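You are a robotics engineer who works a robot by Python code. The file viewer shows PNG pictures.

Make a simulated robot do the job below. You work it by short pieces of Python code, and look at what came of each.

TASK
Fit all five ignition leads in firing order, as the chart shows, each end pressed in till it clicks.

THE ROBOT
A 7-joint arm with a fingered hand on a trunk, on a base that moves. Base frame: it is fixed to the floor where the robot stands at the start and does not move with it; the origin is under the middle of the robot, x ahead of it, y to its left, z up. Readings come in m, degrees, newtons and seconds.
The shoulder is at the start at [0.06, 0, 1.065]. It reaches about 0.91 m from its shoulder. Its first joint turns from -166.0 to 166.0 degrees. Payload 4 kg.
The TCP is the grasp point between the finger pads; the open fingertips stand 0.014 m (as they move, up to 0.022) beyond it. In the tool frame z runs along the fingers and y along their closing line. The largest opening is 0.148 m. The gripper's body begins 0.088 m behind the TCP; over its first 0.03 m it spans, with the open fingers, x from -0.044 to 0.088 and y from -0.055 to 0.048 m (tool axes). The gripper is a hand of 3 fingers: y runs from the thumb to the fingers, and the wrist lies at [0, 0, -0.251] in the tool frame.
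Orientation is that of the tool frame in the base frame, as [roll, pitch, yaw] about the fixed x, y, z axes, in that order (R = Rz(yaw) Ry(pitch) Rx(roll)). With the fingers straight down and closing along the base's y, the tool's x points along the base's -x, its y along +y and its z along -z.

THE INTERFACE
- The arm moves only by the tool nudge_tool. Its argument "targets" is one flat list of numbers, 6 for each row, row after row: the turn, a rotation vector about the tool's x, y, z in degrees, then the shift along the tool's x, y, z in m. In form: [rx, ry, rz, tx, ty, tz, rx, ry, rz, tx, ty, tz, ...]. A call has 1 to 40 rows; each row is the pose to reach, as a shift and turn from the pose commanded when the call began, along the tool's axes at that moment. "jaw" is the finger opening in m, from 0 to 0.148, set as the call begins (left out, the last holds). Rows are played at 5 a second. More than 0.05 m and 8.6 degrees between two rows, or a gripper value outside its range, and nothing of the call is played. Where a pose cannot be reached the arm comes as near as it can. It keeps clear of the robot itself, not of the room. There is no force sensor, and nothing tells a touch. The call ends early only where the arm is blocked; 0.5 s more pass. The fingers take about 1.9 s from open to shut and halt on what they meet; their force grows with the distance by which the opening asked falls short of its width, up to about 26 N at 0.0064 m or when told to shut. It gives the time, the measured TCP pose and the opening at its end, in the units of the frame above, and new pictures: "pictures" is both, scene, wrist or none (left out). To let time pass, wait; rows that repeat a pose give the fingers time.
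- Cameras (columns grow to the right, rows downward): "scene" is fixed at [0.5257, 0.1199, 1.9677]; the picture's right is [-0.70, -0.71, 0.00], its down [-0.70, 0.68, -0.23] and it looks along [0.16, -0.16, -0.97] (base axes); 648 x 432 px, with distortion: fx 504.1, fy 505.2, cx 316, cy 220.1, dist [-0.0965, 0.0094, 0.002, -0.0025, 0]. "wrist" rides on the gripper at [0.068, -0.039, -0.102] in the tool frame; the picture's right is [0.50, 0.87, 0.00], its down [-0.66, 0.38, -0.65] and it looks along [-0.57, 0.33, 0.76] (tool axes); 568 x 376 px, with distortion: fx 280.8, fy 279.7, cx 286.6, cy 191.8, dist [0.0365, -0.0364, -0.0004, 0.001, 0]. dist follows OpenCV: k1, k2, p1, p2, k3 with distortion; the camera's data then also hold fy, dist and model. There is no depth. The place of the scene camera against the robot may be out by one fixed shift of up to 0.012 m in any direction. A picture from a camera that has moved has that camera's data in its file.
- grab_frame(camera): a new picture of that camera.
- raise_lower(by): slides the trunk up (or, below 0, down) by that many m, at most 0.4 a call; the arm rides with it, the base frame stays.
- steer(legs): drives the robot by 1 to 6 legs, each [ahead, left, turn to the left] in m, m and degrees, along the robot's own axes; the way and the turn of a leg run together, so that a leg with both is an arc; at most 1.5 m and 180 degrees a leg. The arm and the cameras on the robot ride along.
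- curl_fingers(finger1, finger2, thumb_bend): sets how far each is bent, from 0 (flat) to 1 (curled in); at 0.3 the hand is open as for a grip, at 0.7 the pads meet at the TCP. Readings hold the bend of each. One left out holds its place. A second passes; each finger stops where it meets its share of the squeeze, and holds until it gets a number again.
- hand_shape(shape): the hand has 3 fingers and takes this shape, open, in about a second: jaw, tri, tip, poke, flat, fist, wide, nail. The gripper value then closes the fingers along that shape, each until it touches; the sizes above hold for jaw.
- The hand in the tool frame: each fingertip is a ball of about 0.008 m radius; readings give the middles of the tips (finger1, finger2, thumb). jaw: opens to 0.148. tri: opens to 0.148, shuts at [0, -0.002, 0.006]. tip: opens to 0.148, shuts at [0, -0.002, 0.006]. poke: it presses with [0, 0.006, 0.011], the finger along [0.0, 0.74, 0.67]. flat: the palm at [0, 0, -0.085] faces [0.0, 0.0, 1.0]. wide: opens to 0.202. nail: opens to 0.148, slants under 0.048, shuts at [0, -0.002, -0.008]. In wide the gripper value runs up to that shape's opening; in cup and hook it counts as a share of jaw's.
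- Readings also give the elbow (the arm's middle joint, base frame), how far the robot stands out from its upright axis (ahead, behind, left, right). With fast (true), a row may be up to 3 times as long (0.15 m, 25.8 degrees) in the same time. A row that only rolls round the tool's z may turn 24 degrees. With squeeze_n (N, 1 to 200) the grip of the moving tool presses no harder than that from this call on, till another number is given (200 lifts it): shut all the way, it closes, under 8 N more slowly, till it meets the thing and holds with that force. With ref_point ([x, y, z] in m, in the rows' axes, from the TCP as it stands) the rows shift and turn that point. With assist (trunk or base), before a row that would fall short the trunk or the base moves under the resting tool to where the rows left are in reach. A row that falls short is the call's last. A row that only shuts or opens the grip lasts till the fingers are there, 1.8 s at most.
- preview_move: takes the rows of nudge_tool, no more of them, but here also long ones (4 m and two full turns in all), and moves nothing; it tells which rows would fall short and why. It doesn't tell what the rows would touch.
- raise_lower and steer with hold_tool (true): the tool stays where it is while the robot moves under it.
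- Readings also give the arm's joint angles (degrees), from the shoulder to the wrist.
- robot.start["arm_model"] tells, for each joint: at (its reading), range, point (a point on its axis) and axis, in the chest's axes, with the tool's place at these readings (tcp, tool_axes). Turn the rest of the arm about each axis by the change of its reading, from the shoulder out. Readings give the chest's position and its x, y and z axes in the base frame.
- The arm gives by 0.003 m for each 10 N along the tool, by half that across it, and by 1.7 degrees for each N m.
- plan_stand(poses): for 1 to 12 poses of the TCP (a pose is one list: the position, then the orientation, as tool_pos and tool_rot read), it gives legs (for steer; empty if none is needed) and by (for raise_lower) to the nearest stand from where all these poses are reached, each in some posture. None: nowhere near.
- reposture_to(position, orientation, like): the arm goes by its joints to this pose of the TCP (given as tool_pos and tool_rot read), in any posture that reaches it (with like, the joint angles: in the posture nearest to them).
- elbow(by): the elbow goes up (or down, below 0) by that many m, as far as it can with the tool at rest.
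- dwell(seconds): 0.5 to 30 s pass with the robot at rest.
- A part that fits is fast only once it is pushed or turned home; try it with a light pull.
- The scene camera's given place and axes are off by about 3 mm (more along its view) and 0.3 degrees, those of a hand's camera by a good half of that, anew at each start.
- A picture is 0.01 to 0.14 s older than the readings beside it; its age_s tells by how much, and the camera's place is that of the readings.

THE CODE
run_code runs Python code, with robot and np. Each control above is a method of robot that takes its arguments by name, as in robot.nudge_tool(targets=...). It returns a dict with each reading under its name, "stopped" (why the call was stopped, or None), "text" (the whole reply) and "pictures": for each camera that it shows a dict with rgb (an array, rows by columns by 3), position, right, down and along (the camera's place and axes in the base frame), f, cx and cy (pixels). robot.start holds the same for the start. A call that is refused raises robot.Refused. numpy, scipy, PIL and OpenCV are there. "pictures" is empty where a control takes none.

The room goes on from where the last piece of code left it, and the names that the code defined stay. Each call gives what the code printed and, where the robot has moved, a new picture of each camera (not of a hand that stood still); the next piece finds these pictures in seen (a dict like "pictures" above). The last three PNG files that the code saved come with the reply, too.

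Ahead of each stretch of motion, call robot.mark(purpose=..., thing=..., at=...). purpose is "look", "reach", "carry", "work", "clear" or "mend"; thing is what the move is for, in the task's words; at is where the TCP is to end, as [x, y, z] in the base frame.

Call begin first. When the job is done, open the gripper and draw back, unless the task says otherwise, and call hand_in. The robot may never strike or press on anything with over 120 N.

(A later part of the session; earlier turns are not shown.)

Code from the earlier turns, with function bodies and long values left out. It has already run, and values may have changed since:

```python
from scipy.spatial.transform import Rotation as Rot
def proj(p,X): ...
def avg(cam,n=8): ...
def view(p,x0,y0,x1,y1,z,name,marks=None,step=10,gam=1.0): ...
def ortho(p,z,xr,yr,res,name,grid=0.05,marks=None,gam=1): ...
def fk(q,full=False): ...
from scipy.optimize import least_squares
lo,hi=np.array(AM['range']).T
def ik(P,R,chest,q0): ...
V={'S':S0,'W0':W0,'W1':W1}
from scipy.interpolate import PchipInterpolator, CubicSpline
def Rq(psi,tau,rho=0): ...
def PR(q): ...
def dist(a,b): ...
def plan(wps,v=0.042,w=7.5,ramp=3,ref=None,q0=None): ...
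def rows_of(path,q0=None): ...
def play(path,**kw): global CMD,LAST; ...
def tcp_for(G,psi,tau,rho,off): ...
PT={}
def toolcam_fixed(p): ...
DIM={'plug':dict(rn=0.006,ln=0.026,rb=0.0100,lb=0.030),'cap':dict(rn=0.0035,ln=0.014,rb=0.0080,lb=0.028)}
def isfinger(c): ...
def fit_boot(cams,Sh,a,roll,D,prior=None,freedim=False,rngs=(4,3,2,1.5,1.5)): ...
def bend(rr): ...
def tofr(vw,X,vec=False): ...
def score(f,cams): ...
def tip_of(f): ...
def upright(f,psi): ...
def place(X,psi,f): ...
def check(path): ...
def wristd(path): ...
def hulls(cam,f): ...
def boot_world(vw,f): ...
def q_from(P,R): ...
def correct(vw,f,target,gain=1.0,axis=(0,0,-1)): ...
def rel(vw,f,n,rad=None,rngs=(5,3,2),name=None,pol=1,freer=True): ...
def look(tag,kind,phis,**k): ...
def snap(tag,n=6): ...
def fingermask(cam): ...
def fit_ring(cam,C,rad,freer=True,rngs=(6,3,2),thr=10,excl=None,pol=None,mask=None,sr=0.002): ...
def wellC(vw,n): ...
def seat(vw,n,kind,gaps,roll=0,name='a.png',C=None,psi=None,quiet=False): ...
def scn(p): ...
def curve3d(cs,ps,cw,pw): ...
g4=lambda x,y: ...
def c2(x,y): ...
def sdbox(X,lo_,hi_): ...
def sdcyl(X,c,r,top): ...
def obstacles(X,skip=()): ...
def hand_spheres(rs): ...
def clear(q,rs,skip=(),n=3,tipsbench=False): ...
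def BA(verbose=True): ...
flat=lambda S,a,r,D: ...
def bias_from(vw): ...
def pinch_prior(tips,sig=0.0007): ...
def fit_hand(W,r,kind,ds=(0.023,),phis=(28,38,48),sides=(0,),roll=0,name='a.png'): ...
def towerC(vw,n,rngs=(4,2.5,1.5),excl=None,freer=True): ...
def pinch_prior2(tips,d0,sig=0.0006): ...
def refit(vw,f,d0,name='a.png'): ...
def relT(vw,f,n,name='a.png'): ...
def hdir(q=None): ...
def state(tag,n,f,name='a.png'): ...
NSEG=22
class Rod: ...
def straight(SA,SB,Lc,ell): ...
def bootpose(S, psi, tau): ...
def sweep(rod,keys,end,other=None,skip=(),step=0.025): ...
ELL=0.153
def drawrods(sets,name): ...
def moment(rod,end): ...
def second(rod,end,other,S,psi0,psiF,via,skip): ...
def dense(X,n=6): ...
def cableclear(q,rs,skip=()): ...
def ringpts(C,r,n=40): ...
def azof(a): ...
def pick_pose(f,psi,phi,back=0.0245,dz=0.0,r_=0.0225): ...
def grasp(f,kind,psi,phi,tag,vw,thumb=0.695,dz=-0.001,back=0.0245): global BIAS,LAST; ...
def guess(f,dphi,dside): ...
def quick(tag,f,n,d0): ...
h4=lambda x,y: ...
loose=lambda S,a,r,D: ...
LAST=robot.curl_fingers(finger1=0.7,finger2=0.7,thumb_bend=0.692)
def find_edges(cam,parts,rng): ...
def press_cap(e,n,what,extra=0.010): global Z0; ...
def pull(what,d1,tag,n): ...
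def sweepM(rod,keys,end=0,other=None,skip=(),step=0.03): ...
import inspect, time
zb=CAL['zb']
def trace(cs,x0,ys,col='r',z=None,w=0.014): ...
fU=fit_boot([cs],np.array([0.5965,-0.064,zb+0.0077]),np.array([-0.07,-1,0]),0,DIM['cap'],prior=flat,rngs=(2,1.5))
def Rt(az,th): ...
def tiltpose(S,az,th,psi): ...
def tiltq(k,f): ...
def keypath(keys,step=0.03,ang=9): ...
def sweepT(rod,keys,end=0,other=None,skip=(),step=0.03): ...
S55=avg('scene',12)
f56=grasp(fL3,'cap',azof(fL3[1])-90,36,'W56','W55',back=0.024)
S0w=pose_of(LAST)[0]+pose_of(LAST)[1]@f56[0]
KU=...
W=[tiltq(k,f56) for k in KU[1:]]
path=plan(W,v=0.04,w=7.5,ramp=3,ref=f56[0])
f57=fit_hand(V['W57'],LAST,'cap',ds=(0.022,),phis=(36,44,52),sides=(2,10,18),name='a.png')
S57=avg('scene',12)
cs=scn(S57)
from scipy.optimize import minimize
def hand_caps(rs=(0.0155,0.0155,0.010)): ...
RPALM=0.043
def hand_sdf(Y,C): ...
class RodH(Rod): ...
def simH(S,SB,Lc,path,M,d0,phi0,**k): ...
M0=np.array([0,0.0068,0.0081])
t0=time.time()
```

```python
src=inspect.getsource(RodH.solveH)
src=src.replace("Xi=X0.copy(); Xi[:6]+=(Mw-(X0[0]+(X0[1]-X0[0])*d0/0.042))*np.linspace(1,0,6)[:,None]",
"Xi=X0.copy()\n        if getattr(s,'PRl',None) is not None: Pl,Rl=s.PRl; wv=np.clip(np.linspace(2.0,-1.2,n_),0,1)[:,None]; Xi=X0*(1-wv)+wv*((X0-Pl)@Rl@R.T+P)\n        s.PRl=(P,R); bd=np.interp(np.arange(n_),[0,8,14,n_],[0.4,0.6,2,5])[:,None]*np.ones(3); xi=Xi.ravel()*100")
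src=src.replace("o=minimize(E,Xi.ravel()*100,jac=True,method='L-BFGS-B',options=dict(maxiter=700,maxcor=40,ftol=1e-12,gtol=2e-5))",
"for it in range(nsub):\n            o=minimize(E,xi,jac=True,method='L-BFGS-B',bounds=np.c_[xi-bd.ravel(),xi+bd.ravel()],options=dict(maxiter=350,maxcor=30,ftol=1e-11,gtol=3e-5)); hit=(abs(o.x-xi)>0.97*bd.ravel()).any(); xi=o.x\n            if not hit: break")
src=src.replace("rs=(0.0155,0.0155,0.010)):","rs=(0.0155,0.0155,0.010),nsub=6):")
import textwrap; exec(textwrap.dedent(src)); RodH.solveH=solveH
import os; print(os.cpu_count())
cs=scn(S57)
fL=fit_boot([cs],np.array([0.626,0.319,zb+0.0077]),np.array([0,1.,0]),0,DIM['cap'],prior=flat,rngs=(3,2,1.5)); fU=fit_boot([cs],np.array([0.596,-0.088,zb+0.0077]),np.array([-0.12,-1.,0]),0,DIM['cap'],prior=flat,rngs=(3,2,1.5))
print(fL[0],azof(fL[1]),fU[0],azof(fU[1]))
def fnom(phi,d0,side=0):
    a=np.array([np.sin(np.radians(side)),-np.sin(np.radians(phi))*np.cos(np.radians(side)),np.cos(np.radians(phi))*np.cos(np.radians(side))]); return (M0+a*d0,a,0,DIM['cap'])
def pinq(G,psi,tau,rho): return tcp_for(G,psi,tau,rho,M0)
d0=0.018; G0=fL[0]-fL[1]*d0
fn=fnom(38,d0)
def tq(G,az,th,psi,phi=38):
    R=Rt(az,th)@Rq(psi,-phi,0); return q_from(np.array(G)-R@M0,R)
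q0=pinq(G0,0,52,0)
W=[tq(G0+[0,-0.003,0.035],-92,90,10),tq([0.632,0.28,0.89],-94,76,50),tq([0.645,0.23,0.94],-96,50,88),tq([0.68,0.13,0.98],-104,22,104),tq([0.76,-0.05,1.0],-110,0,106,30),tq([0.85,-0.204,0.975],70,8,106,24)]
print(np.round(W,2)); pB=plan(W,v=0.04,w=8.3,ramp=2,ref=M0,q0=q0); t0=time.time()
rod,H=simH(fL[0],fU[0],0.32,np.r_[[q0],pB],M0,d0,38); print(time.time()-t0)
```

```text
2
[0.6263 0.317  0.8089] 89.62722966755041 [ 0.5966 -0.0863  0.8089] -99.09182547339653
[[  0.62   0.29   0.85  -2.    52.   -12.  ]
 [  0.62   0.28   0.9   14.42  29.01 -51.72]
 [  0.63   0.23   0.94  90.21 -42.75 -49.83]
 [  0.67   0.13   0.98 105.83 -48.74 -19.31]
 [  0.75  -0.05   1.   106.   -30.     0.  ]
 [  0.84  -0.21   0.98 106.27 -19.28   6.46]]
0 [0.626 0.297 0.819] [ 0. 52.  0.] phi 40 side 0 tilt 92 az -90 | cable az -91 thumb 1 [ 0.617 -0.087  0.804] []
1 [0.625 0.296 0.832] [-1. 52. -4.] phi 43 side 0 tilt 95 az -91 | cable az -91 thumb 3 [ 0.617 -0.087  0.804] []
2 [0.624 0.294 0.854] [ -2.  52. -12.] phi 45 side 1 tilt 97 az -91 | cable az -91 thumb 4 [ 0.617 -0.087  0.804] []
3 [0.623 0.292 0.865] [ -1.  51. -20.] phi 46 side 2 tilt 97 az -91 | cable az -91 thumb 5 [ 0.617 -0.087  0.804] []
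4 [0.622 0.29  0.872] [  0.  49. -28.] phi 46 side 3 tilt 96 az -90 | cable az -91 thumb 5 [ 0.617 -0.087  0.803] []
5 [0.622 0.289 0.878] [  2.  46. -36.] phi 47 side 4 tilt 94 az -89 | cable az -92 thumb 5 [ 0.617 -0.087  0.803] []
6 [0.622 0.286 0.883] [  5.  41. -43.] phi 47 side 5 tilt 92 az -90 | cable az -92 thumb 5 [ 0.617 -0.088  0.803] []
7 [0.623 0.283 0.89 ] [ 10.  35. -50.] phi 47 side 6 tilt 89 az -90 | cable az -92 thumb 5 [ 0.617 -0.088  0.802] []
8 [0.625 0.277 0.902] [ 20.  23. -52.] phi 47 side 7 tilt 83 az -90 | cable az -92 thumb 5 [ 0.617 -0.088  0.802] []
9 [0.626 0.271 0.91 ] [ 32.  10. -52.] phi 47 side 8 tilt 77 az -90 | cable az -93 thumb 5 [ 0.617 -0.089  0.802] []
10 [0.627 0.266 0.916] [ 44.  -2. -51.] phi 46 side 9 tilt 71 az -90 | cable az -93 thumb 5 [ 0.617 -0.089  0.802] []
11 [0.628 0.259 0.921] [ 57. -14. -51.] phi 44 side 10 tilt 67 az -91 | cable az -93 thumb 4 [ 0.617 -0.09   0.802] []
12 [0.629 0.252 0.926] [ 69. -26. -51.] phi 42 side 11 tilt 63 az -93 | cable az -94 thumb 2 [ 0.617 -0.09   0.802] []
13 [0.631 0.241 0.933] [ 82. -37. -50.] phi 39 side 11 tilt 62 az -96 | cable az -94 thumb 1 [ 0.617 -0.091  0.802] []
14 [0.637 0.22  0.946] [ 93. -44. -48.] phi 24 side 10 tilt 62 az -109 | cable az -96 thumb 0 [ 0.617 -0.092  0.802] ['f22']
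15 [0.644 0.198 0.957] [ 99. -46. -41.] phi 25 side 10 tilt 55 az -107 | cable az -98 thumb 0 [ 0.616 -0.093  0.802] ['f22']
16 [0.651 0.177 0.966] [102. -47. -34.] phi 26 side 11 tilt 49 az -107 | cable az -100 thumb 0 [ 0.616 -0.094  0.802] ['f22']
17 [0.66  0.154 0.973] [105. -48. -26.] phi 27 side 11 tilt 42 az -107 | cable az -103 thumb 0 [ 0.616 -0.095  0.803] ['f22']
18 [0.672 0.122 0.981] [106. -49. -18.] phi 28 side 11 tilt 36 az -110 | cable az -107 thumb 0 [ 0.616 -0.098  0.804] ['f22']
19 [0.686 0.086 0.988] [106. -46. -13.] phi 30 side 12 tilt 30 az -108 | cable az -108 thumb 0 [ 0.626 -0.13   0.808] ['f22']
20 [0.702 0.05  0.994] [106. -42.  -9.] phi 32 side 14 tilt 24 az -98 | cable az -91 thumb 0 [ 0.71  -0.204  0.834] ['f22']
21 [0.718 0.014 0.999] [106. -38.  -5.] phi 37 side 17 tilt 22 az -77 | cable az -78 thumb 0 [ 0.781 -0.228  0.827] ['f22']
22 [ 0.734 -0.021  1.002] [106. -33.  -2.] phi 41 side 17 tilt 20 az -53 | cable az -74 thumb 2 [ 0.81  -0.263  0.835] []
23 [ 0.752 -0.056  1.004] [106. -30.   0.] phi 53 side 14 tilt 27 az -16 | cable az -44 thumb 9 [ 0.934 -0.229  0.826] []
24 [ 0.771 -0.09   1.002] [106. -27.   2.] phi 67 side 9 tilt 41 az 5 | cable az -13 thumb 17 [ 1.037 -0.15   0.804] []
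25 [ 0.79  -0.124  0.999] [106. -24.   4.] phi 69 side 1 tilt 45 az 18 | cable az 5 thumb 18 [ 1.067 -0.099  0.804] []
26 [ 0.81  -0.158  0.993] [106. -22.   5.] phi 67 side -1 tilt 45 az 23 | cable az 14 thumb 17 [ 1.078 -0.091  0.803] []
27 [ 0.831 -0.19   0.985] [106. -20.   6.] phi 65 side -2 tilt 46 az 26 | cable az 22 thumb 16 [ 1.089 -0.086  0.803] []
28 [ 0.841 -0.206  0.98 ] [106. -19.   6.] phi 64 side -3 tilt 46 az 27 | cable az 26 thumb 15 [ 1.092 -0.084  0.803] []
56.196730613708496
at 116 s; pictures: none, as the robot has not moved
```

```python
W=[tq(G0+[0,-0.003,0.035],-92,90,10),tq([0.632,0.28,0.89],-94,76,50),tq([0.645,0.23,0.94],-96,50,88),pinq([0.68,0.13,0.98],108,-50,-19),pinq([0.76,-0.05,1.0],115,-50,0),pinq([0.83,-0.18,0.985],120,-46,6)]
pB=plan(W,v=0.04,w=8.3,ramp=2,ref=M0,q0=q0)
ext=[pinq([0.85,-0.204,0.965],120,ta,ro) for ta,ro in((-44,6),(-41,6),(-38,6),(-35,6),(-32,6),(-29,6),(-26,6))]
t0=time.time(); rod,H=simH(fL[0],fU[0],0.32,np.r_[[q0],pB[1:13:2],pB[13:],ext],M0,d0,38); print(time.time()-t0)
```

```text
0 [0.626 0.297 0.819] [ 0. 52.  0.] phi 40 side 0 tilt 92 az -90 | cable az -91 thumb 1 [ 0.617 -0.087  0.804] []
1 [0.624 0.294 0.854] [ -2.  52. -12.] phi 46 side 1 tilt 98 az -91 | cable az -91 thumb 4 [ 0.617 -0.087  0.804] []
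2 [0.622 0.29  0.872] [  0.  49. -28.] phi 47 side 3 tilt 96 az -90 | cable az -91 thumb 5 [ 0.617 -0.087  0.803] []
3 [0.622 0.286 0.883] [  6.  41. -43.] phi 47 side 5 tilt 92 az -90 | cable az -92 thumb 5 [ 0.617 -0.087  0.803] []
4 [0.625 0.276 0.903] [ 21.  21. -52.] phi 47 side 7 tilt 83 az -90 | cable az -92 thumb 5 [ 0.617 -0.088  0.802] []
5 [0.627 0.265 0.917] [ 46.  -4. -51.] phi 46 side 9 tilt 71 az -90 | cable az -93 thumb 5 [ 0.617 -0.089  0.802] []
6 [0.629 0.25  0.928] [ 71. -28. -51.] phi 42 side 11 tilt 63 az -94 | cable az -94 thumb 2 [ 0.617 -0.089  0.802] []
7 [0.638 0.216 0.948] [ 95. -45. -47.] phi 24 side 11 tilt 61 az -109 | cable az -97 thumb 0 [ 0.616 -0.091  0.802] ['f22']
8 [0.645 0.195 0.958] [100. -47. -40.] phi 25 side 10 tilt 54 az -108 | cable az -98 thumb 0 [ 0.616 -0.092  0.802] ['f22']
9 [0.653 0.174 0.967] [103. -49. -32.] phi 26 side 10 tilt 48 az -108 | cable az -100 thumb 0 [ 0.616 -0.093  0.802] ['f22']
10 [0.661 0.15  0.974] [106. -50. -24.] phi 27 side 11 tilt 41 az -109 | cable az -103 thumb 0 [ 0.616 -0.094  0.803] ['f22']
11 [0.674 0.116 0.982] [109. -50. -17.] phi 28 side 11 tilt 35 az -111 | cable az -108 thumb 0 [ 0.616 -0.097  0.804] ['f22']
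12 [0.689 0.08  0.988] [111. -50. -12.] phi 29 side 11 tilt 31 az -113 | cable az -108 thumb 0 [ 0.625 -0.143  0.816] ['f22']
13 [0.705 0.044 0.993] [112. -50.  -8.] phi 28 side 10 tilt 29 az -119 | cable az -107 thumb 0 [ 0.638 -0.206  0.852] ['f22']
14 [0.721 0.008 0.997] [113. -50.  -5.] phi 27 side 9 tilt 27 az -126 | cable az -109 thumb 0 [ 0.648 -0.245  0.873] ['f22']
15 [ 0.738 -0.028  0.999] [114. -50.  -2.] phi 26 side 9 tilt 26 az -132 | cable az -113 thumb 0 [ 0.646 -0.277  0.888] ['f22']
16 [ 0.755 -0.064  1.   ] [115. -50.   1.] phi 26 side 8 tilt 25 az -137 | cable az -114 thumb 0 [ 0.654 -0.313  0.9  ] ['f22']
17 [ 0.773 -0.099  0.998] [117. -49.   3.] phi 26 side 8 tilt 24 az -139 | cable az -116 thumb 0 [ 0.667 -0.344  0.906] ['f22', 'f23']
18 [ 0.792 -0.134  0.995] [118. -48.   4.] phi 26 side 8 tilt 22 az -141 | cable az -114 thumb 0 [ 0.693 -0.383  0.909] ['f22', 'f23']
19 [ 0.811 -0.168  0.989] [119. -47.   6.] phi 26 side 8 tilt 20 az -143 | cable az -113 thumb 0 [ 0.717 -0.419  0.91 ] ['f22', 'f23']
20 [ 0.821 -0.185  0.986] [120. -46.   6.] phi 26 side 8 tilt 20 az -142 | cable az -114 thumb 0 [ 0.721 -0.432  0.907] ['f22', 'f23']
21 [ 0.841 -0.209  0.966] [120. -44.   6.] phi 26 side 8 tilt 18 az -141 | cable az -117 thumb 0 [ 0.724 -0.455  0.901] ['f22', 'f23']
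22 [ 0.841 -0.209  0.967] [120. -41.   6.] phi 27 side 9 tilt 14 az -137 | cable az -101 thumb 0 [ 0.802 -0.471  0.891] ['f22']
23 [ 0.841 -0.209  0.967] [120. -38.   6.] phi 32 side 12 tilt 9 az -102 | cable az -77 thumb 0 [ 0.911 -0.459  0.862] ['f22']
24 [ 0.841 -0.209  0.968] [120. -35.   6.] phi 36 side 16 tilt 10 az -53 | cable az -61 thumb 0 [ 0.972 -0.428  0.828] ['f22']
25 [ 0.841 -0.209  0.968] [120. -32.   6.] phi 53 side 14 tilt 22 az 7 | cable az -27 thumb 9 [ 1.072 -0.321  0.807] []
26 [ 0.841 -0.209  0.969] [120. -29.   6.] phi 64 side 10 tilt 35 az 22 | cable az -2 thumb 15 [ 1.129 -0.217  0.804] []
27 [ 0.841 -0.208  0.969] [120. -26.   6.] phi 67 side 3 tilt 41 az 33 | cable az 11 thumb 17 [ 1.131 -0.156  0.803] []
57.60831141471863
at 116 s; pictures: none, as the robot has not moved
```

```python
def q_of(P,R,near=None):
    x=R[:,0]; ro=-np.degrees(np.arcsin(np.clip(x[2],-1,1))); ps=np.degrees(np.arctan2(x[1],x[0]))
    if near is not None: ps+=360*np.round((near-ps)/360)
    n=np.array([-np.sin(np.radians(ps)),np.cos(np.radians(ps)),0]); z=Rot.from_rotvec(-n*np.radians(ro)).as_matrix()@R[:,2]
    return np.r_[P,ps,np.degrees(np.arctan2(z@n,-z[2])),ro]
def kq(k,M):
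    R=Rt(k[3],k[4])@Rq(k[5],-k[6],0); return q_of(np.array(k[:3])-R@M,R,k[5])
def planK(keys,M,v=0.04,w=8.2,ramp=2):
    K=np.array(keys,float); Q=[kq(k,M) for k in K]
    u=np.r_[0,np.cumsum([max(dist(a,b)[0]/v,dist(a,b)[1]/w,1e-3) for a,b in zip(Q[:-1],Q[1:])])]; f=PchipInterpolator(u,K)
    uu=np.linspace(0,u[-1],300); D=[kq(k,M) for k in f(uu)]
    c=np.r_[0,np.cumsum([max(dist(a,b)[0]/v,dist(a,b)[1]/w,1e-9) for a,b in zip(D[:-1],D[1:])])]; L=c[-1]; n=1
    while True:
        k=np.arange(1,n+1); sp=np.minimum(1,np.minimum(k,n+1-k)/(ramp+0.))
        if sp.sum()>=L: break
        n+=1
    return np.array([kq(k,M) for k in f(np.interp(np.cumsum(sp)/sp.sum()*L,c,uu))])
d0=0.0195; G0=fL[0]-fL[1]*d0
KB=[[*G0,-90,90,0,36],[0.630,0.296,0.84,-91,98,12,36],[0.645,0.290,0.872,-94,98,45,36],[0.665,0.275,0.905,-98,85,76,37],[0.69,0.235,0.94,-103,55,90,42],[0.715,0.15,0.975,-108,24,92,50],[0.77,-0.03,1.0,-108,4,88,52],[0.835,-0.203,0.98,-108,-5,84,50]]
pB=planK(KB,M0); print(wristd(pB)); rs=(0.0155,0.0155,0.010)
print([clear(q,rs,n=1)[0] for q in pB[1:12]],sorted([cableclear(q,rs)[0] for q in pB])[:2])
qq=np.array([-17.2,47.3,8.7,117.0,104.7,42.1,17.2]); chest=np.array(LAST['chest position'])
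for q in pB[::2]:
    qq,e=ik(*PR(q),chest,qq); print(np.round(qq),round(e,2))
hov=pick_pose(fL,azof(fL[1])-90,36,dz=0.042,r_=0.025,back=0.021)
pth=plan([[0.76,-0.10,1.0,66,-22,0],[0.67,0.15,0.94,25,28,0],hov],v=0.045,w=8)
pv=robot.preview_move(targets=rows_of(pth)); print(pv['text'],{k:v for k,v in pv.items() if k not in('text','pictures')}); print(wristd(pth))
```

```text
[0.403 0.384 0.363 0.346 0.332 0.322 0.314 0.309 0.306 0.303 0.301 0.298 0.293 0.288 0.283 0.28  0.278 0.278 0.278 0.28  0.284 0.29  0.299 0.309
 0.322 0.338 0.356 0.377 0.4   0.412]
[(21.7, 'bench', 'f22'), (26.5, 'bench', 'f22'), (28.0, 'bench', 'f22'), (28.1, 'bench', 'f22'), (28.0, 'bench', 'f22'), (29.0, 'bench', 'f22'), (31.5, 'bench', 'f22'), (35.3, 'bench', 'f22'), (40.6, 'bench', 'f22'), (48.0, 'bench', 'f22'), (58.4, 'bench', 'f22')] [(33.0, 'A', 'f10'), (38.5, 'A', 'f10')]
[-18.  47.   3. 118. 101.  50.  14.] 0.0
[-20.  45.   0. 126. 119.  59. -11.] 0.0
[-24.  44.  -1. 133. 135.  66. -33.] 0.0
[-27.  47.  -1. 136. 149.  77. -52.] 0.0
[-31.  49.  -1. 138. 159.  86. -68.] 0.0
[-22.  49.  10. 139. 164.  87. -92.] 0.01
[  16.   64.   49.  140.  164.   76. -143.] 0.16
[   7.   47.   34.  141.  164.   73. -138.] 26.92
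[-103.   97.  -86.  143.  164.   73.  -29.] 3.06
[-95.  48. -72. 143. 164.  48. -90.] 0.01
[ -85.   28.  -69.  142.  164.   33. -121.] 0.01
[ -70.   17.  -62.  139.  164.   24. -140.] 0.02
[ -38.   12.  -38.  134.  164.   18. -155.] 0.02
[  -5.   14.  -14.  128.  159.   14. -161.] 0.0
[  13.   21.   -2.  118.  148.   10. -158.] 0.0
every row is in reach
fingertips at the last pose, as now bent (base frame): [[0.638, 0.3, 0.856], [0.617, 0.3, 0.856], [0.627, 0.309, 0.87]] {'stopped': None, 'every row is in reach': '', 'fingertips at the last pose, as now bent (base frame)': [[0.638, 0.3, 0.856], [0.617, 0.3, 0.856], [0.627, 0.309, 0.87]]}
[0.441 0.438 0.442 0.452 0.466 0.48  0.492 0.5   0.505 0.506 0.502 0.493 0.479 0.462 0.442 0.423 0.411 0.405]
at 116 s; pictures: scene, wrist
```

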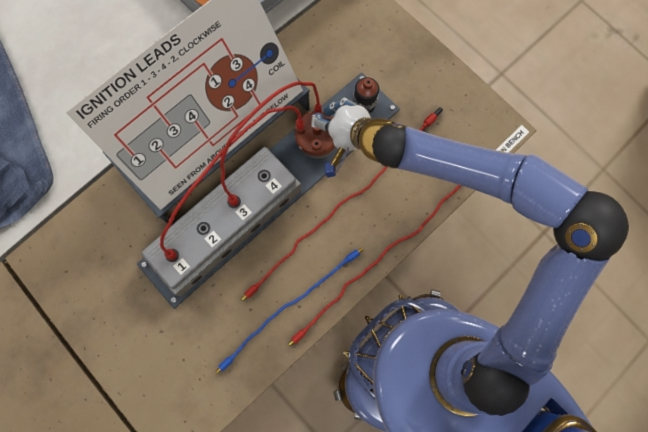

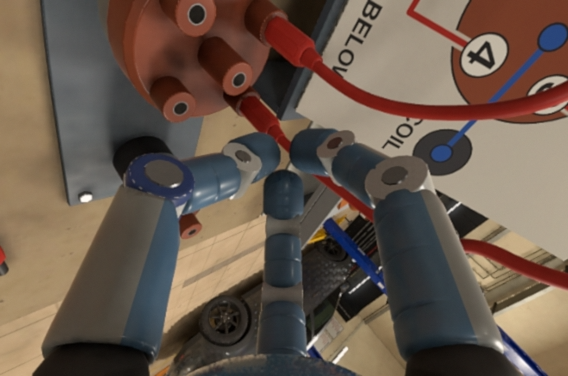

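```python
ext=[pinq([0.85,-0.204,0.962],84,ta,5) for ta in(-48,-45,-42,-40,-38,-36,-34)]
q0=kq(KB[0],M0); t0=time.time(); rod,H=simH(fL[0],fU[0],0.32,np.r_[[q0],pB,ext],M0,d0,38,mu_h=0.3); print(time.time()-t0)
```

```text
0 [0.626 0.295 0.819] [ 0. 54.  0.] phi 39 side 0 tilt 93 az -90 | cable az -91 thumb 0 [ 0.618 -0.087  0.804] []
1 [0.626 0.294 0.828] [-0. 57. -3.] phi 40 side 0 tilt 96 az -90 | cable az -91 thumb 1 [ 0.618 -0.087  0.804] []
2 [0.627 0.293 0.844] [ -2.  61. -10.] phi 40 side 1 tilt 101 az -91 | cable az -92 thumb 1 [ 0.618 -0.087  0.804] []
3 [0.628 0.292 0.855] [ -4.  62. -17.] phi 41 side 1 tilt 103 az -91 | cable az -92 thumb 2 [ 0.618 -0.087  0.804] []
4 [0.63  0.291 0.862] [ -6.  63. -25.] phi 41 side 2 tilt 104 az -91 | cable az -93 thumb 2 [ 0.617 -0.087  0.804] []
5 [0.632 0.29  0.868] [ -8.  64. -33.] phi 42 side 2 tilt 104 az -91 | cable az -93 thumb 2 [ 0.617 -0.087  0.804] []
6 [0.634 0.288 0.873] [-10.  65. -41.] phi 42 side 3 tilt 104 az -92 | cable az -94 thumb 2 [ 0.616 -0.087  0.804] []
7 [0.637 0.287 0.879] [-13.  66. -49.] phi 41 side 3 tilt 104 az -92 | cable az -94 thumb 2 [ 0.616 -0.087  0.803] []
8 [0.64  0.285 0.884] [-16.  67. -57.] phi 41 side 4 tilt 103 az -93 | cable az -95 thumb 2 [ 0.615 -0.087  0.803] []
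9 [0.643 0.283 0.89 ] [-16.  65. -64.] phi 41 side 5 tilt 101 az -93 | cable az -96 thumb 2 [ 0.615 -0.087  0.803] []
10 [0.647 0.281 0.895] [-12.  60. -72.] phi 41 side 6 tilt 99 az -94 | cable az -96 thumb 1 [ 0.614 -0.087  0.802] []
11 [0.651 0.277 0.901] [  3.  43. -79.] phi 40 side 7 tilt 95 az -95 | cable az -97 thumb 1 [ 0.614 -0.087  0.802] []
12 [0.656 0.273 0.909] [ 49.  -5. -82.] phi 39 side 8 tilt 91 az -97 | cable az -98 thumb 0 [ 0.614 -0.088  0.802] []
13 [0.662 0.266 0.916] [ 86. -44. -78.] phi 37 side 8 tilt 86 az -100 | cable az -99 thumb 0 [ 0.614 -0.088  0.802] []
14 [0.667 0.258 0.923] [ 97. -55. -70.] phi 24 side 9 tilt 82 az -115 | cable az -101 thumb 0 [ 0.614 -0.089  0.802] []
15 [0.672 0.249 0.93 ] [ 99. -59. -62.] phi 21 side 9 tilt 77 az -119 | cable az -103 thumb 0 [ 0.613 -0.089  0.802] ['f22']
16 [0.678 0.237 0.937] [ 99. -60. -54.] phi 22 side 9 tilt 71 az -121 | cable az -104 thumb 0 [ 0.613 -0.089  0.802] ['f22']
17 [0.684 0.222 0.946] [ 98. -60. -46.] phi 23 side 9 tilt 65 az -124 | cable az -106 thumb 0 [ 0.613 -0.09   0.802] ['f22']
18 [0.69  0.204 0.955] [ 96. -60. -38.] phi 23 side 9 tilt 58 az -127 | cable az -108 thumb 0 [ 0.612 -0.09   0.802] ['f22']
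19 [0.696 0.181 0.964] [ 95. -60. -30.] phi 24 side 9 tilt 52 az -131 | cable az -110 thumb 0 [ 0.612 -0.09   0.803] ['f22']
20 [0.705 0.15  0.974] [ 94. -59. -22.] phi 25 side 9 tilt 45 az -136 | cable az -115 thumb 0 [ 0.611 -0.091  0.803] ['f22']
21 [0.715 0.113 0.982] [ 93. -57. -17.] phi 27 side 9 tilt 40 az -139 | cable az -121 thumb 0 [ 0.607 -0.094  0.804] ['f22']
22 [0.726 0.075 0.989] [ 91. -56. -13.] phi 27 side 9 tilt 36 az -142 | cable az -128 thumb 0 [ 0.587 -0.123  0.82 ] ['f22']
23 [0.738 0.038 0.995] [ 90. -55.  -9.] phi 27 side 10 tilt 33 az -146 | cable az -131 thumb 0 [ 0.575 -0.169  0.851] ['f22']
24 [0.75  0.    0.998] [ 89. -54.  -6.] phi 28 side 10 tilt 30 az -150 | cable az -133 thumb 0 [ 0.578 -0.201  0.864] ['f22']
25 [ 0.762 -0.037  0.999] [ 88. -53.  -3.] phi 28 side 10 tilt 28 az -155 | cable az -135 thumb 0 [ 0.583 -0.234  0.874] ['f22']
26 [ 0.775 -0.074  0.998] [ 87. -52.  -1.] phi 28 side 10 tilt 26 az -159 | cable az -137 thumb 0 [ 0.589 -0.263  0.88 ] ['f22']
27 [ 0.789 -0.111  0.996] [ 86. -51.   1.] phi 28 side 10 tilt 25 az -163 | cable az -139 thumb 0 [ 0.598 -0.295  0.885] ['f22']
28 [ 0.803 -0.148  0.991] [ 85. -50.   3.] phi 28 side 10 tilt 23 az -167 | cable az -140 thumb 0 [ 0.607 -0.327  0.887] ['f22']
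29 [ 0.817 -0.184  0.984] [ 84. -49.   4.] phi 28 side 9 tilt 22 az -171 | cable az -142 thumb 0 [ 0.618 -0.358  0.885] ['f22']
30 [ 0.824 -0.202  0.98 ] [ 84. -49.   5.] phi 28 side 9 tilt 21 az -172 | cable az -144 thumb 0 [ 0.617 -0.366  0.882] ['f22']
31 [ 0.839 -0.203  0.962] [ 84. -48.   5.] phi 28 side 9 tilt 20 az -172 | cable az -144 thumb 0 [ 0.635 -0.369  0.869] ['f22']
32 [ 0.84  -0.203  0.963] [ 84. -45.   5.] phi 28 side 9 tilt 18 az -172 | cable az -141 thumb 0 [ 0.642 -0.38   0.875] ['f22']
33 [ 0.84  -0.203  0.963] [ 84. -42.   5.] phi 27 side 9 tilt 15 az -171 | cable az -137 thumb 0 [ 0.655 -0.394  0.883] ['f22']
34 [ 0.84  -0.203  0.964] [ 84. -40.   5.] phi 27 side 9 tilt 14 az -170 | cable az -133 thumb 0 [ 0.668 -0.403  0.886] ['f22']
35 [ 0.84  -0.203  0.964] [ 84. -38.   5.] phi 26 side 8 tilt 12 az -169 | cable az -130 thumb 0 [ 0.679 -0.412  0.889] ['f22']
36 [ 0.84  -0.203  0.965] [ 84. -36.   5.] phi 26 side 8 tilt 10 az -166 | cable az -126 thumb 0 [ 0.694 -0.421  0.892] ['f22']
37 [ 0.84  -0.203  0.965] [ 84. -34.   5.] phi 26 side 9 tilt 8 az -159 | cable az -120 thumb 0 [ 0.719 -0.436  0.891] ['f22']
27.68872094154358
at 116 s; pictures: none, as the robot has not moved
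```

```python
d0=0.0195; G0=fU[0]-fU[1]*d0; a0=azof(fU[1])+180; print(G0,a0)
KB=[[*G0,a0,90,a0+90,36],[0.605,-0.068,0.84,83,98,160,36],[0.622,-0.074,0.876,88,98,132,36],[0.648,-0.088,0.916,96,84,110,37],[0.69,-0.135,0.95,106,52,108,42],[0.76,-0.25,0.985,116,14,114,48],[0.834,-0.362,0.978,120,-5,117,44]]
pB=planK(KB,M0); print(wristd(pB))
print([clear(q,rs,n=1)[0] for q in pB[1:]],sorted([cableclear(q,rs)[0] for q in pB])[:2])
qq=np.array([-20,47.3,0,110.0,-100,50,-17.2]); q0=kq(KB[0],M0)
for q in np.r_[[q0],pB[1::2]]:
    qq,e=ik(*PR(q),chest,qq); print(np.round(qq),round(e,2))
ext=[pinq([0.845,-0.364,0.962],117,ta,-5) for ta in(-41,-38,-36,-34,-32,-30)]
rod,H=simH(fU[0],fL[0],0.32,np.r_[[q0],pB,ext],M0,d0,38,mu_h=0.3)
cw=toolcam_fixed(V['W57']); P,R=PR(ext[1]); Y=(dense(H[-5],2)-P)@R; ok=(Y-cw['position'])@cw['along']>0.01
view(V['W57'],0,0,568,376,2,'a.png',marks=proj(cw,Y[ok]),step=50); print(np.round(Y[:24]*1000))
```

```text
[ 0.5997 -0.067   0.8089] 80.90817452660347
[0.433 0.425 0.408 0.39  0.374 0.36  0.346 0.331 0.315 0.3   0.283 0.263 0.245 0.232 0.226 0.228 0.242 0.267 0.303 0.348 0.403 0.461 0.517 0.572
 0.599]
[(20.9, 'bench', 'f12'), (26.8, 'bench', 'f12'), (29.7, 'bench', 'f12'), (31.2, 'bench', 'f12'), (32.7, 'bench', 'f12'), (35.8, 'bench', 'f12'), (40.7, 'bench', 'f12'), (46.8, 'bench', 'f12'), (52.5, 'bench', 'cam'), (54.4, 'bench', 'cam'), (63.8, 'bench', 'cam'), (73.8, 'bench', 'cam'), (84.2, 'bench', 'cam'), (95.5, 'bench', 'cam'), (108.1, 'bench', 'cam'), (117.7, 't2', 'f20'), (109.4, 't2', 'f10'), (102.2, 'dist', 'th0'), (93.2, 't4', 'th0'), (84.3, 't4', 'th0'), (81.8, 't4', 'f10'), (66.8, 'co', 'f20'), (44.3, 'co', 'th0'), (37.4, 'co', 'th0')] [(95.9, 'C', 'f10'), (97.6, 'C', 'f10')]
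[-22.  49.   4. 111. -49.  69. -16.] 0.0
[-29.  49.   1. 113. -53.  72.  -5.] 0.0
[-34.  46.  -1. 121. -62.  71.  13.] 0.0
[-37.  45.  -1. 127. -72.  72.  34.] 0.0
[-38.  46.  -2. 133. -82.  75.  55.] 0.0
[-37.  44.  -1. 139. -92.  77.  75.] 0.0
[ -30.   36.   -1.  146. -107.   75.   89.] 0.0
[ -38.   28.  -21.  147. -122.   56.  100.] 21.11
[ -33.   19.  -34.  147. -153.   40.  118.] 25.11
[  79.   23.   66.  145. -164.   33.  100.] 0.04
[  93.   36.   72.  129. -164.    5.   92.] 0.01
[  64.   31.   30.  104. -127.  -32.   68.] 0.0
[  48.   45.    7.   73. -133.  -57.   86.] 0.0
0 [ 0.6   -0.064  0.819] [171.  54.  -0.] phi 39 side -0 tilt 93 az 81 | cable az 83 thumb 0 [0.649 0.314 0.804] []
1 [ 0.601 -0.064  0.827] [172.  57.   3.] phi 39 side -0 tilt 96 az 82 | cable az 83 thumb 1 [0.649 0.314 0.804] []
2 [ 0.602 -0.064  0.843] [174.  61.   9.] phi 40 side -1 tilt 101 az 82 | cable az 83 thumb 1 [0.649 0.314 0.804] []
3 [ 0.604 -0.064  0.855] [176.  62.  17.] phi 41 side -1 tilt 103 az 83 | cable az 84 thumb 2 [0.649 0.314 0.804] []
4 [ 0.606 -0.065  0.863] [178.  63.  24.] phi 42 side -1 tilt 104 az 84 | cable az 84 thumb 2 [0.648 0.314 0.804] []
5 [ 0.609 -0.067  0.87 ] [181.  63.  32.] phi 42 side -2 tilt 104 az 84 | cable az 85 thumb 2 [0.648 0.314 0.804] []
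6 [ 0.612 -0.068  0.877] [184.  64.  39.] phi 42 side -2 tilt 104 az 85 | cable az 86 thumb 2 [0.647 0.314 0.804] []
7 [ 0.616 -0.071  0.884] [187.  66.  47.] phi 42 side -3 tilt 104 az 86 | cable az 86 thumb 2 [0.647 0.313 0.803] []
8 [ 0.619 -0.073  0.892] [189.  65.  54.] phi 42 side -4 tilt 103 az 87 | cable az 87 thumb 3 [0.646 0.312 0.803] []
9 [ 0.624 -0.076  0.899] [189.  62.  62.] phi 42 side -5 tilt 101 az 88 | cable az 88 thumb 3 [0.646 0.311 0.803] []
10 [ 0.628 -0.08   0.907] [184.  55.  69.] phi 43 side -6 tilt 98 az 90 | cable az 89 thumb 3 [0.646 0.308 0.802] []
11 [ 0.635 -0.085  0.916] [170.  38.  74.] phi 42 side -7 tilt 94 az 92 | cable az 90 thumb 3 [0.645 0.302 0.802] []
12 [ 0.644 -0.093  0.925] [146.  10.  74.] phi 43 side -8 tilt 89 az 95 | cable az 92 thumb 3 [0.645 0.291 0.802] []
13 [ 0.653 -0.102  0.933] [128. -12.  71.] phi 43 side -10 tilt 83 az 97 | cable az 93 thumb 3 [0.644 0.276 0.802] []
14 [ 0.661 -0.113  0.939] [117. -26.  65.] phi 43 side -11 tilt 77 az 100 | cable az 95 thumb 3 [0.643 0.258 0.803] []
15 [ 0.67  -0.124  0.945] [112. -34.  59.] phi 42 side -12 tilt 71 az 104 | cable az 97 thumb 2 [0.642 0.236 0.803] []
16 [ 0.68  -0.138  0.952] [109. -40.  52.] phi 41 side -13 tilt 65 az 107 | cable az 99 thumb 2 [0.639 0.21  0.803] []
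17 [ 0.692 -0.155  0.959] [109. -43.  44.] phi 40 side -14 tilt 58 az 112 | cable az 102 thumb 1 [0.635 0.178 0.803] []
18 [ 0.704 -0.175  0.968] [109. -45.  37.] phi 39 side -15 tilt 52 az 117 | cable az 106 thumb 1 [0.629 0.136 0.804] []
19 [ 0.717 -0.197  0.976] [111. -47.  29.] phi 32 side -15 tilt 46 az 130 | cable az 113 thumb 0 [0.612 0.082 0.804] ['f12']
20 [ 0.732 -0.223  0.982] [112. -48.  22.] phi 33 side -14 tilt 39 az 136 | cable az 120 thumb 0 [0.604 0.023 0.804] ['f12']
21 [ 0.75  -0.254  0.985] [114. -48.  14.] phi 34 side -14 tilt 32 az 142 | cable az 128 thumb 0 [ 0.601 -0.038  0.812] ['f12']
22 [ 0.771 -0.287  0.985] [115. -48.   7.] phi 34 side -14 tilt 26 az 148 | cable az 131 thumb 0 [ 0.612 -0.082  0.826] ['f12']
23 [ 0.792 -0.319  0.984] [116. -47.   2.] phi 34 side -14 tilt 20 az 154 | cable az 134 thumb 0 [ 0.625 -0.122  0.841] ['f12']
24 [ 0.814 -0.351  0.981] [117. -45.  -3.] phi 34 side -14 tilt 15 az 161 | cable az 133 thumb 0 [ 0.647 -0.154  0.853] ['f12']
25 [ 0.825 -0.367  0.979] [117. -44.  -5.] phi 34 side -14 tilt 13 az 166 | cable az 133 thumb 0 [ 0.656 -0.168  0.861] ['f12']
26 [ 0.836 -0.369  0.964] [117. -41.  -5.] phi 33 side -13 tilt 11 az 158 | cable az 134 thumb 0 [ 0.667 -0.174  0.847] ['f12']
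27 [ 0.836 -0.369  0.964] [117. -38.  -5.] phi 33 side -13 tilt 10 az 148 | cable az 128 thumb 0 [ 0.684 -0.158  0.848] ['f12']
28 [ 0.836 -0.369  0.965] [117. -36.  -5.] phi 34 side -14 tilt 9 az 132 | cable az 122 thumb 0 [ 0.707 -0.143  0.846] ['f12']
29 [ 0.836 -0.369  0.965] [117. -34.  -5.] phi 36 side -15 tilt 11 az 107 | cable az 116 thumb 0 [ 0.734 -0.135  0.826] ['f12']
30 [ 0.836 -0.369  0.965] [117. -32.  -5.] phi 50 side -16 tilt 21 az 59 | cable az 92 thumb 7 [ 0.833 -0.104  0.81 ] []
31 [ 0.836 -0.369  0.966] [117. -30.  -5.] phi 60 side -11 tilt 30 az 41 | cable az 71 thumb 13 [ 0.927 -0.107  0.805] []
[[ -5.  -4.  25.]
 [ -0.   7.   8.]
 [  5.  18.  -8.]
 [  7.  22. -14.]
 [  9.  25. -19.]
 [ 13.  28. -24.]
 [ 17.  31. -29.]
 [ 21.  33. -33.]
 [ 26.  35. -37.]
 [ 32.  37. -41.]
 [ 38.  38. -44.]
 [ 44.  39. -47.]
 [ 50.  39. -49.]
 [ 57.  39. -50.]
 [ 64.  39. -52.]
 [ 71.  37. -52.]
 [ 78.  36. -53.]
 [ 86.  34. -52.]
 [ 93.  32. -52.]
 [100.  29. -50.]
 [107.  26. -49.]
 [113.  23. -47.]
 [120.  20. -45.]
 [126.  16. -42.]]
at 116 s; pictures: a.png
```

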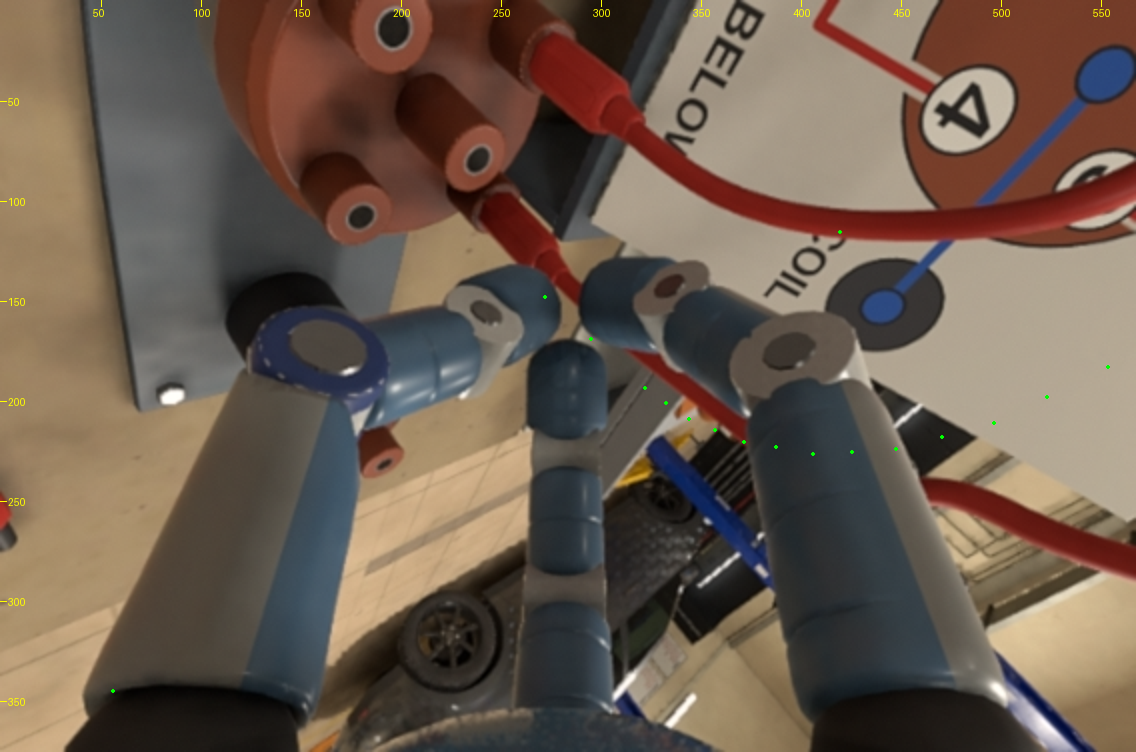

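```python
KB=[[*G0,a0,90,a0+90,36],[0.607,-0.085,0.84,84,98,162,36],[0.637,-0.16,0.877,90,98,135,36],[0.68,-0.25,0.914,96,85,106,37],[0.725,-0.31,0.948,104,54,95,42],[0.775,-0.345,0.975,112,22,100,50],[0.833,-0.364,0.978,118,-5,108,46]]
pB=planK(KB,M0); print(len(pB),wristd(pB)); q0=kq(KB[0],M0)
print(sorted([clear(q,rs,n=1)[0] for q in pB[1:]])[:3],sorted([cableclear(q,rs)[0] for q in pB])[:2])
for dz in (0,-0.13):
    qq=np.array([-20,47.3,0,110.0,-100,50,-17.2]); print('trunk',dz)
    for q in np.r_[[q0],pB[1::2]]:
        qq,e=ik(*PR(q),chest+[0,0,dz],qq); print(np.round(qq),round(e,2))
hov=pick_pose(fU,azof(fU[1])+270,36,dz=0.042,r_=0.025,back=0.021)
way=[[0.76,-0.19,1.01,100,-22,0],[0.67,-0.12,0.95,140,25,0],hov]
pth=plan(way,v=0.045,w=8); print(len(pth),wristd(pth))
pv=robot.preview_move(targets=rows_of(np.r_[pth[1::2],[pth[-1]],[q0],pB])); print(pv['text'])
```

```text
25 [0.431 0.419 0.395 0.371 0.348 0.328 0.311 0.296 0.284 0.277 0.273 0.272 0.272 0.274 0.28  0.29  0.307 0.328 0.354 0.385 0.42  0.459 0.502 0.546
 0.569]
[(21.8, 'bench', 'f12'), (28.3, 'bench', 'f12'), (31.6, 'bench', 'f12')] [(113.8, 'C', 'f10'), (115.2, 'C', 'f10')]
trunk 0
[-22.  49.   4. 111. -49.  69. -16.] 0.0
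[-28.  49.   0. 114. -54.  71.  -6.] 0.0
[-29.  44.  -2. 125. -69.  68.  14.] 0.0
[-26.  43.  -2. 133. -86.  69.  38.] 0.0
[ -19.   45.   -3.  140. -105.   75.   61.] 0.0
[  -9.   45.   -3.  143. -122.   82.   79.] 0.0
[   4.   43.   -2.  144. -140.   84.   93.] 0.0
[  15.   37.   -1.  144. -156.   77.  103.] 0.0
[  83.   58.   66.  140. -164.   72.   63.] 5.23
[  92.   53.   69.  133. -164.   45.   72.] 0.01
[  94.   50.   68.  121. -164.   18.   82.] 0.01
[  70.   36.   34.  105. -107.  -20.   49.] 0.01
[  48.   41.    6.   82. -126.  -46.   85.] 0.0
trunk -0.13
[-23.  31.   3. 113. -44.  79. -29.] 0.0
[-28.  29.   0. 117. -51.  81. -19.] 0.0
[-28.  23.  -1. 127. -63.  76.  -4.] 0.0
[-25.  19.  -1. 136. -80.  72.  15.] 0.0
[-18.  17.  -2. 144. -99.  71.  36.] 0.0
[ -10.   16.   -4.  147. -117.   69.   56.] 3.25
[   1.   13.   -5.  147. -135.   64.   74.] 3.26
[  14.    9.   -3.  145. -151.   52.   90.] 0.0
[  57.    7.   32.  139. -164.   37.  104.] 0.1
[ 102.   20.   76.  128. -164.   19.   98.] 0.02
[ 101.   28.   74.  115. -157.   -2.   93.] 0.01
[  64.   22.   26.   96. -129.  -33.   82.] 0.0
[  48.   34.    6.   70. -136.  -58.  103.] 0.0
19 [0.446 0.451 0.461 0.471 0.483 0.494 0.502 0.509 0.512 0.513 0.51  0.505 0.496 0.484 0.47  0.455 0.44  0.431 0.426]
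would fall short: row 27, 28 (row 27: joint 3, 5 at its end (1 is at the shoulder); short by 0.008 m and 4.0 degrees; another posture of the arm reaches the last pose; with assist the robot looks for a place from which the rows are in reach)
fingertips at the last pose, as now bent (base frame): [[0.828, -0.354, 0.979], [0.835, -0.374, 0.977], [0.82, -0.367, 0.968]]
at 116 s; pictures: scene, wrist
```

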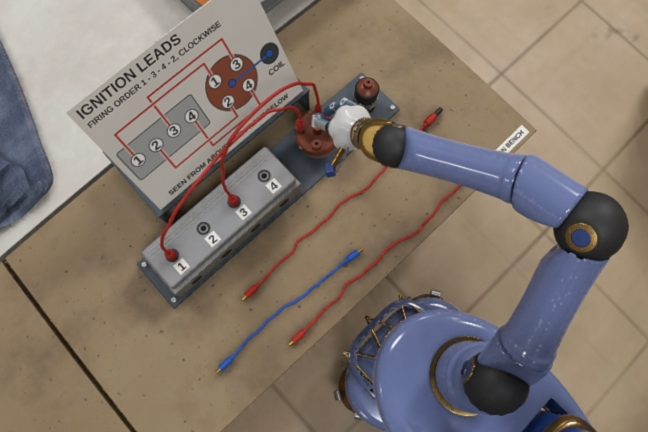

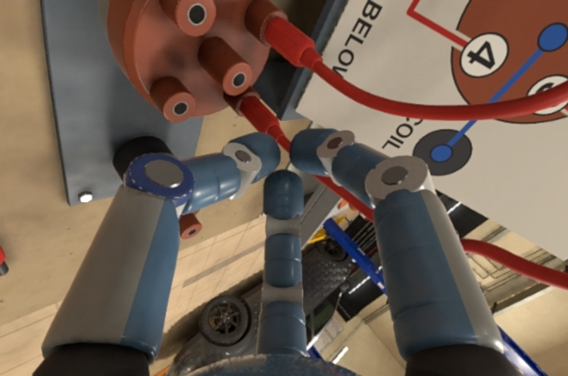

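```python
qc=np.array(LAST['joint angles']); print(fk(qc)[0]+chest, LAST['tool_pos'])
def jpath(qa,qb,n=14):
    for t in np.linspace(0,1,n):
        P,T,pts=fk(qa+(qb-qa)*t,True); q=q_of(P+chest,T); print(round(t,2),np.round(q,2),'elbow',np.round(pts[3]+chest,2),clear(q,(0.016,)*3,n=1),cableclear(q,(0.016,)*3)[0])
hv=hov.copy(); hv[2]+=0.06
for seed in ([-20,47,0,110,-50,70,-17],[-20,47,0,110,130,-70,164]):
    qb,e=ik(*PR(hv),chest,np.array(seed,float)); print(np.round(qb),e); jpath(qc,qb,10)
# elbow swing along the carry
def ikel(P,R,chest,q0,q3):
    def f(q):
        p,T=fk(np.r_[q[:2],q3,q[2:]]); return np.r_[(p+chest-P)*1000,Rot.from_matrix(T@R.T).as_rotvec()*300]
    o=least_squares(f,np.r_[q0[:2],q0[3:]]); return np.r_[o.x[:2],q3,o.x[2:]],np.linalg.norm(o.fun)
for q3 in (-60,-40,-20,0,30,60):
    qq=np.array([-22+q3*0.8,49,q3,111,-49,69,-16.]); out=[]
    for q in np.r_[[q0],pB]:
        qq,e=ikel(*PR(q),chest,qq,q3); out.append(np.r_[qq,e])
    out=np.array(out); print('q3',q3,'\n q5',np.round(out[::2,4]),'\n q6',np.round(out[::2,5]),'\n q7',np.round(out[::2,6]),'\n q2',np.round(out[::2,1]),out[:,7].max().round(1))
```

```text
[ 0.8269 -0.2072  0.9962] [0.8274, -0.2073, 0.9951]
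[-24.  34.   1. 114. -44.  76. -27.] 0.0004687456788364382
0.0 [  0.83  -0.21   1.    81.28 -43.12  -3.18] elbow [ 0.37 -0.25  1.31] [(48.0, 'boot t3', 'f20')] (29.8, 'C', 'f20')
0.11 [  0.81  -0.21   1.09  83.45 -47.75   7.52] elbow [ 0.32 -0.22  1.35] [(126.3, 'boot t3', 'th0')] (37.7, 'C', 'f10')
0.22 [  0.79  -0.2    1.15  85.86 -48.73  20.09] elbow [ 0.29 -0.18  1.37] [(196.6, 'boot t3', 'th0')] (71.3, 'C', 'f10')
0.33 [  0.77  -0.17   1.19  90.37 -44.89  33.45] elbow [ 0.28 -0.13  1.39] [(239.2, 'boot t1', 'f10')] (99.3, 'C', 'f10')
0.44 [  0.75  -0.14   1.19 100.41 -33.46  45.8 ] elbow [ 0.27 -0.08  1.4 ] [(250.9, 'boot t1', 'f10')] (112.7, 'C', 'f10')
0.56 [  0.73  -0.11   1.17 120.4  -10.66  53.33] elbow [ 0.29 -0.04  1.4 ] [(241.6, 'boot t1', 'f10')] (118.5, 'C', 'f20')
0.67 [  0.72  -0.09   1.12 145.61  18.25  50.84] elbow [0.32 0.   1.39] [(210.9, 'cover', 'f10')] (120.7, 'C', 'f21')
0.78 [  0.69  -0.08   1.05 162.08  38.79  38.47] elbow [0.36 0.03 1.38] [(171.7, 'cover', 'f10')] (130.1, 'C', 'f21')
0.89 [  0.65  -0.07   0.99 168.92  49.44  20.58] elbow [0.4  0.04 1.35] [(141.0, 'cover', 'f21')] (163.7, 'C', 'f21')
1.0 [  0.6   -0.07   0.93 170.91  54.     0.  ] elbow [0.45 0.04 1.33] [(116.5, 'bench', 'f12')] (184.4, 'A', 'wrist')
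[-24.  34.   2. 114. 136. -76. 153.] 0.0004875730200986487
0.0 [  0.83  -0.21   1.    81.28 -43.12  -3.18] elbow [ 0.37 -0.25  1.31] [(48.0, 'boot t3', 'f20')] (29.8, 'C', 'f20')
0.11 [  0.84  -0.14   1.12  71.16 -48.26 -33.48] elbow [ 0.32 -0.22  1.35] [(149.0, 'boot t1', 'th0')] (10.2, 'C', 'f10')
0.22 [  0.84  -0.08   1.23  60.12 -45.01 -62.65] elbow [ 0.29 -0.18  1.37] [(252.0, 'chart', 'f20')] (72.4, 'C', 'f20')
0.33 [  0.84  -0.03   1.31 -29.26  39.6  -81.73] elbow [ 0.28 -0.13  1.39] [(300.6, 'chart', 'f20')] (141.6, 'C', 'f21')
0.44 [  0.84   0.     1.35 -88.35  93.36 -59.45] elbow [ 0.27 -0.08  1.4 ] [(320.4, 'chart', 'f20')] (174.1, 'C', 'f21')
0.56 [  0.84   0.01   1.33 -98.78  94.07 -34.27] elbow [ 0.29 -0.04  1.4 ] [(305.4, 'chart', 'f20')] (169.4, 'C', 'f21')
0.67 [   0.84   -0.01    1.26 -111.     87.67  -11.78] elbow [0.32 0.   1.39] [(265.3, 'chart', 'f20')] (114.6, 'C', 'f10')
0.78 [   0.81   -0.05    1.15 -131.02   75.96    4.13] elbow [0.36 0.03 1.38] [(189.5, 'boot p3', 'f21')] (37.5, 'C', 'f20')
0.89 [   0.73   -0.08    1.02 -158.95   61.83    8.36] elbow [0.4  0.04 1.35] [(120.7, 'cover', 'f20')] (107.5, 'C', 'f21')
1.0 [  0.6   -0.07   0.93 170.91  54.     0.  ] elbow [0.45 0.04 1.33] [(116.5, 'bench', 'f12')] (184.4, 'A', 'wrist')
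q3 -60 
 q5 [  17.    7.   -6.  -31.  -94. -135. -148. -163. -183. -208. -232. -251. -262.] 
 q6 [54. 49. 34. 19. 14. 27. 45. 57. 60. 58. 61. 67. 79.] 
 q7 [-72. -59. -38.  -2.  75. 128. 147. 156. 164. 179. 203. 230. 256.] 
 q2 [74. 74. 71. 73. 79. 82. 77. 65. 53. 44. 43. 48. 57.] 0.0
q3 -40 
 q5 [ -12.  -23.  -44.  -71.  -98. -120. -138. -157. -177. -204. -234. -259. -276.] 
 q6 [53. 52. 44. 40. 44. 53. 63. 66. 60. 51. 49. 54. 67.] 
 q7 [-47. -32.  -5.  31.  68.  98. 117. 130. 142. 162. 193. 226. 256.] 
 q2 [59. 59. 54. 54. 56. 57. 54. 46. 38. 32. 32. 38. 48.] 0.0
q3 -20 
 q5 [ -32.  -42.  -60.  -81. -102. -120. -138. -156. -174. -200. -233. -265. -288.] 
 q6 [58. 61. 57. 56. 62. 70. 76. 72. 61. 47. 41. 44. 57.] 
 q7 [-29. -16.   8.  36.  64.  87. 103. 114. 127. 149. 185. 224. 258.] 
 q2 [51. 51. 47. 46. 47. 48. 45. 39. 32. 27. 28. 33. 43.] 0.0
q3 0 
 q5 [ -46.  -54.  -69.  -87. -105. -123. -140. -156. -172. -195. -231. -271. -301.] 
 q6 [67. 71. 69. 70. 77. 83. 85. 77. 62. 44. 35. 35. 49.] 
 q7 [-18.  -6.  15.  38.  60.  78.  91. 102. 116. 138. 176. 224. 263.] 
 q2 [49. 49. 44. 43. 45. 45. 43. 37. 30. 26. 26. 31. 41.] 0.0
q3 30 
 q5 [ -63.  -69.  -81.  -96. -113. -131. -147. -159. -169. -186. -223. -284. -327.] 
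 q6 [ 84.  89.  89.  92.  99. 103.  99.  84.  65.  42.  26.  22.  39.] 
 q7 [ -6.   4.  20.  38.  53.  64.  73.  84.  99. 119. 159. 228. 277.] 
 q2 [54. 54. 50. 49. 51. 51. 49. 42. 34. 29. 30. 35. 45.] 0.0
q3 60 
 q5 [ -81.  -86.  -96. -113. -137. -161. -171. -168. -166. -171. -185. -177. -189.] 
 q6 [111. 118. 120. 126. 132. 128. 114.  94.  70.  42.  17.  -8. -35.] 
 q7 [  3.  11.  21.  29.  28.  25.  34.  52.  71.  87. 108. 108. 125.] 
 q2 [74. 74. 71. 73. 79. 82. 77. 65. 53. 44. 43. 48. 57.] 0.0
at 116 s; pictures: none, as the robot has not moved
```

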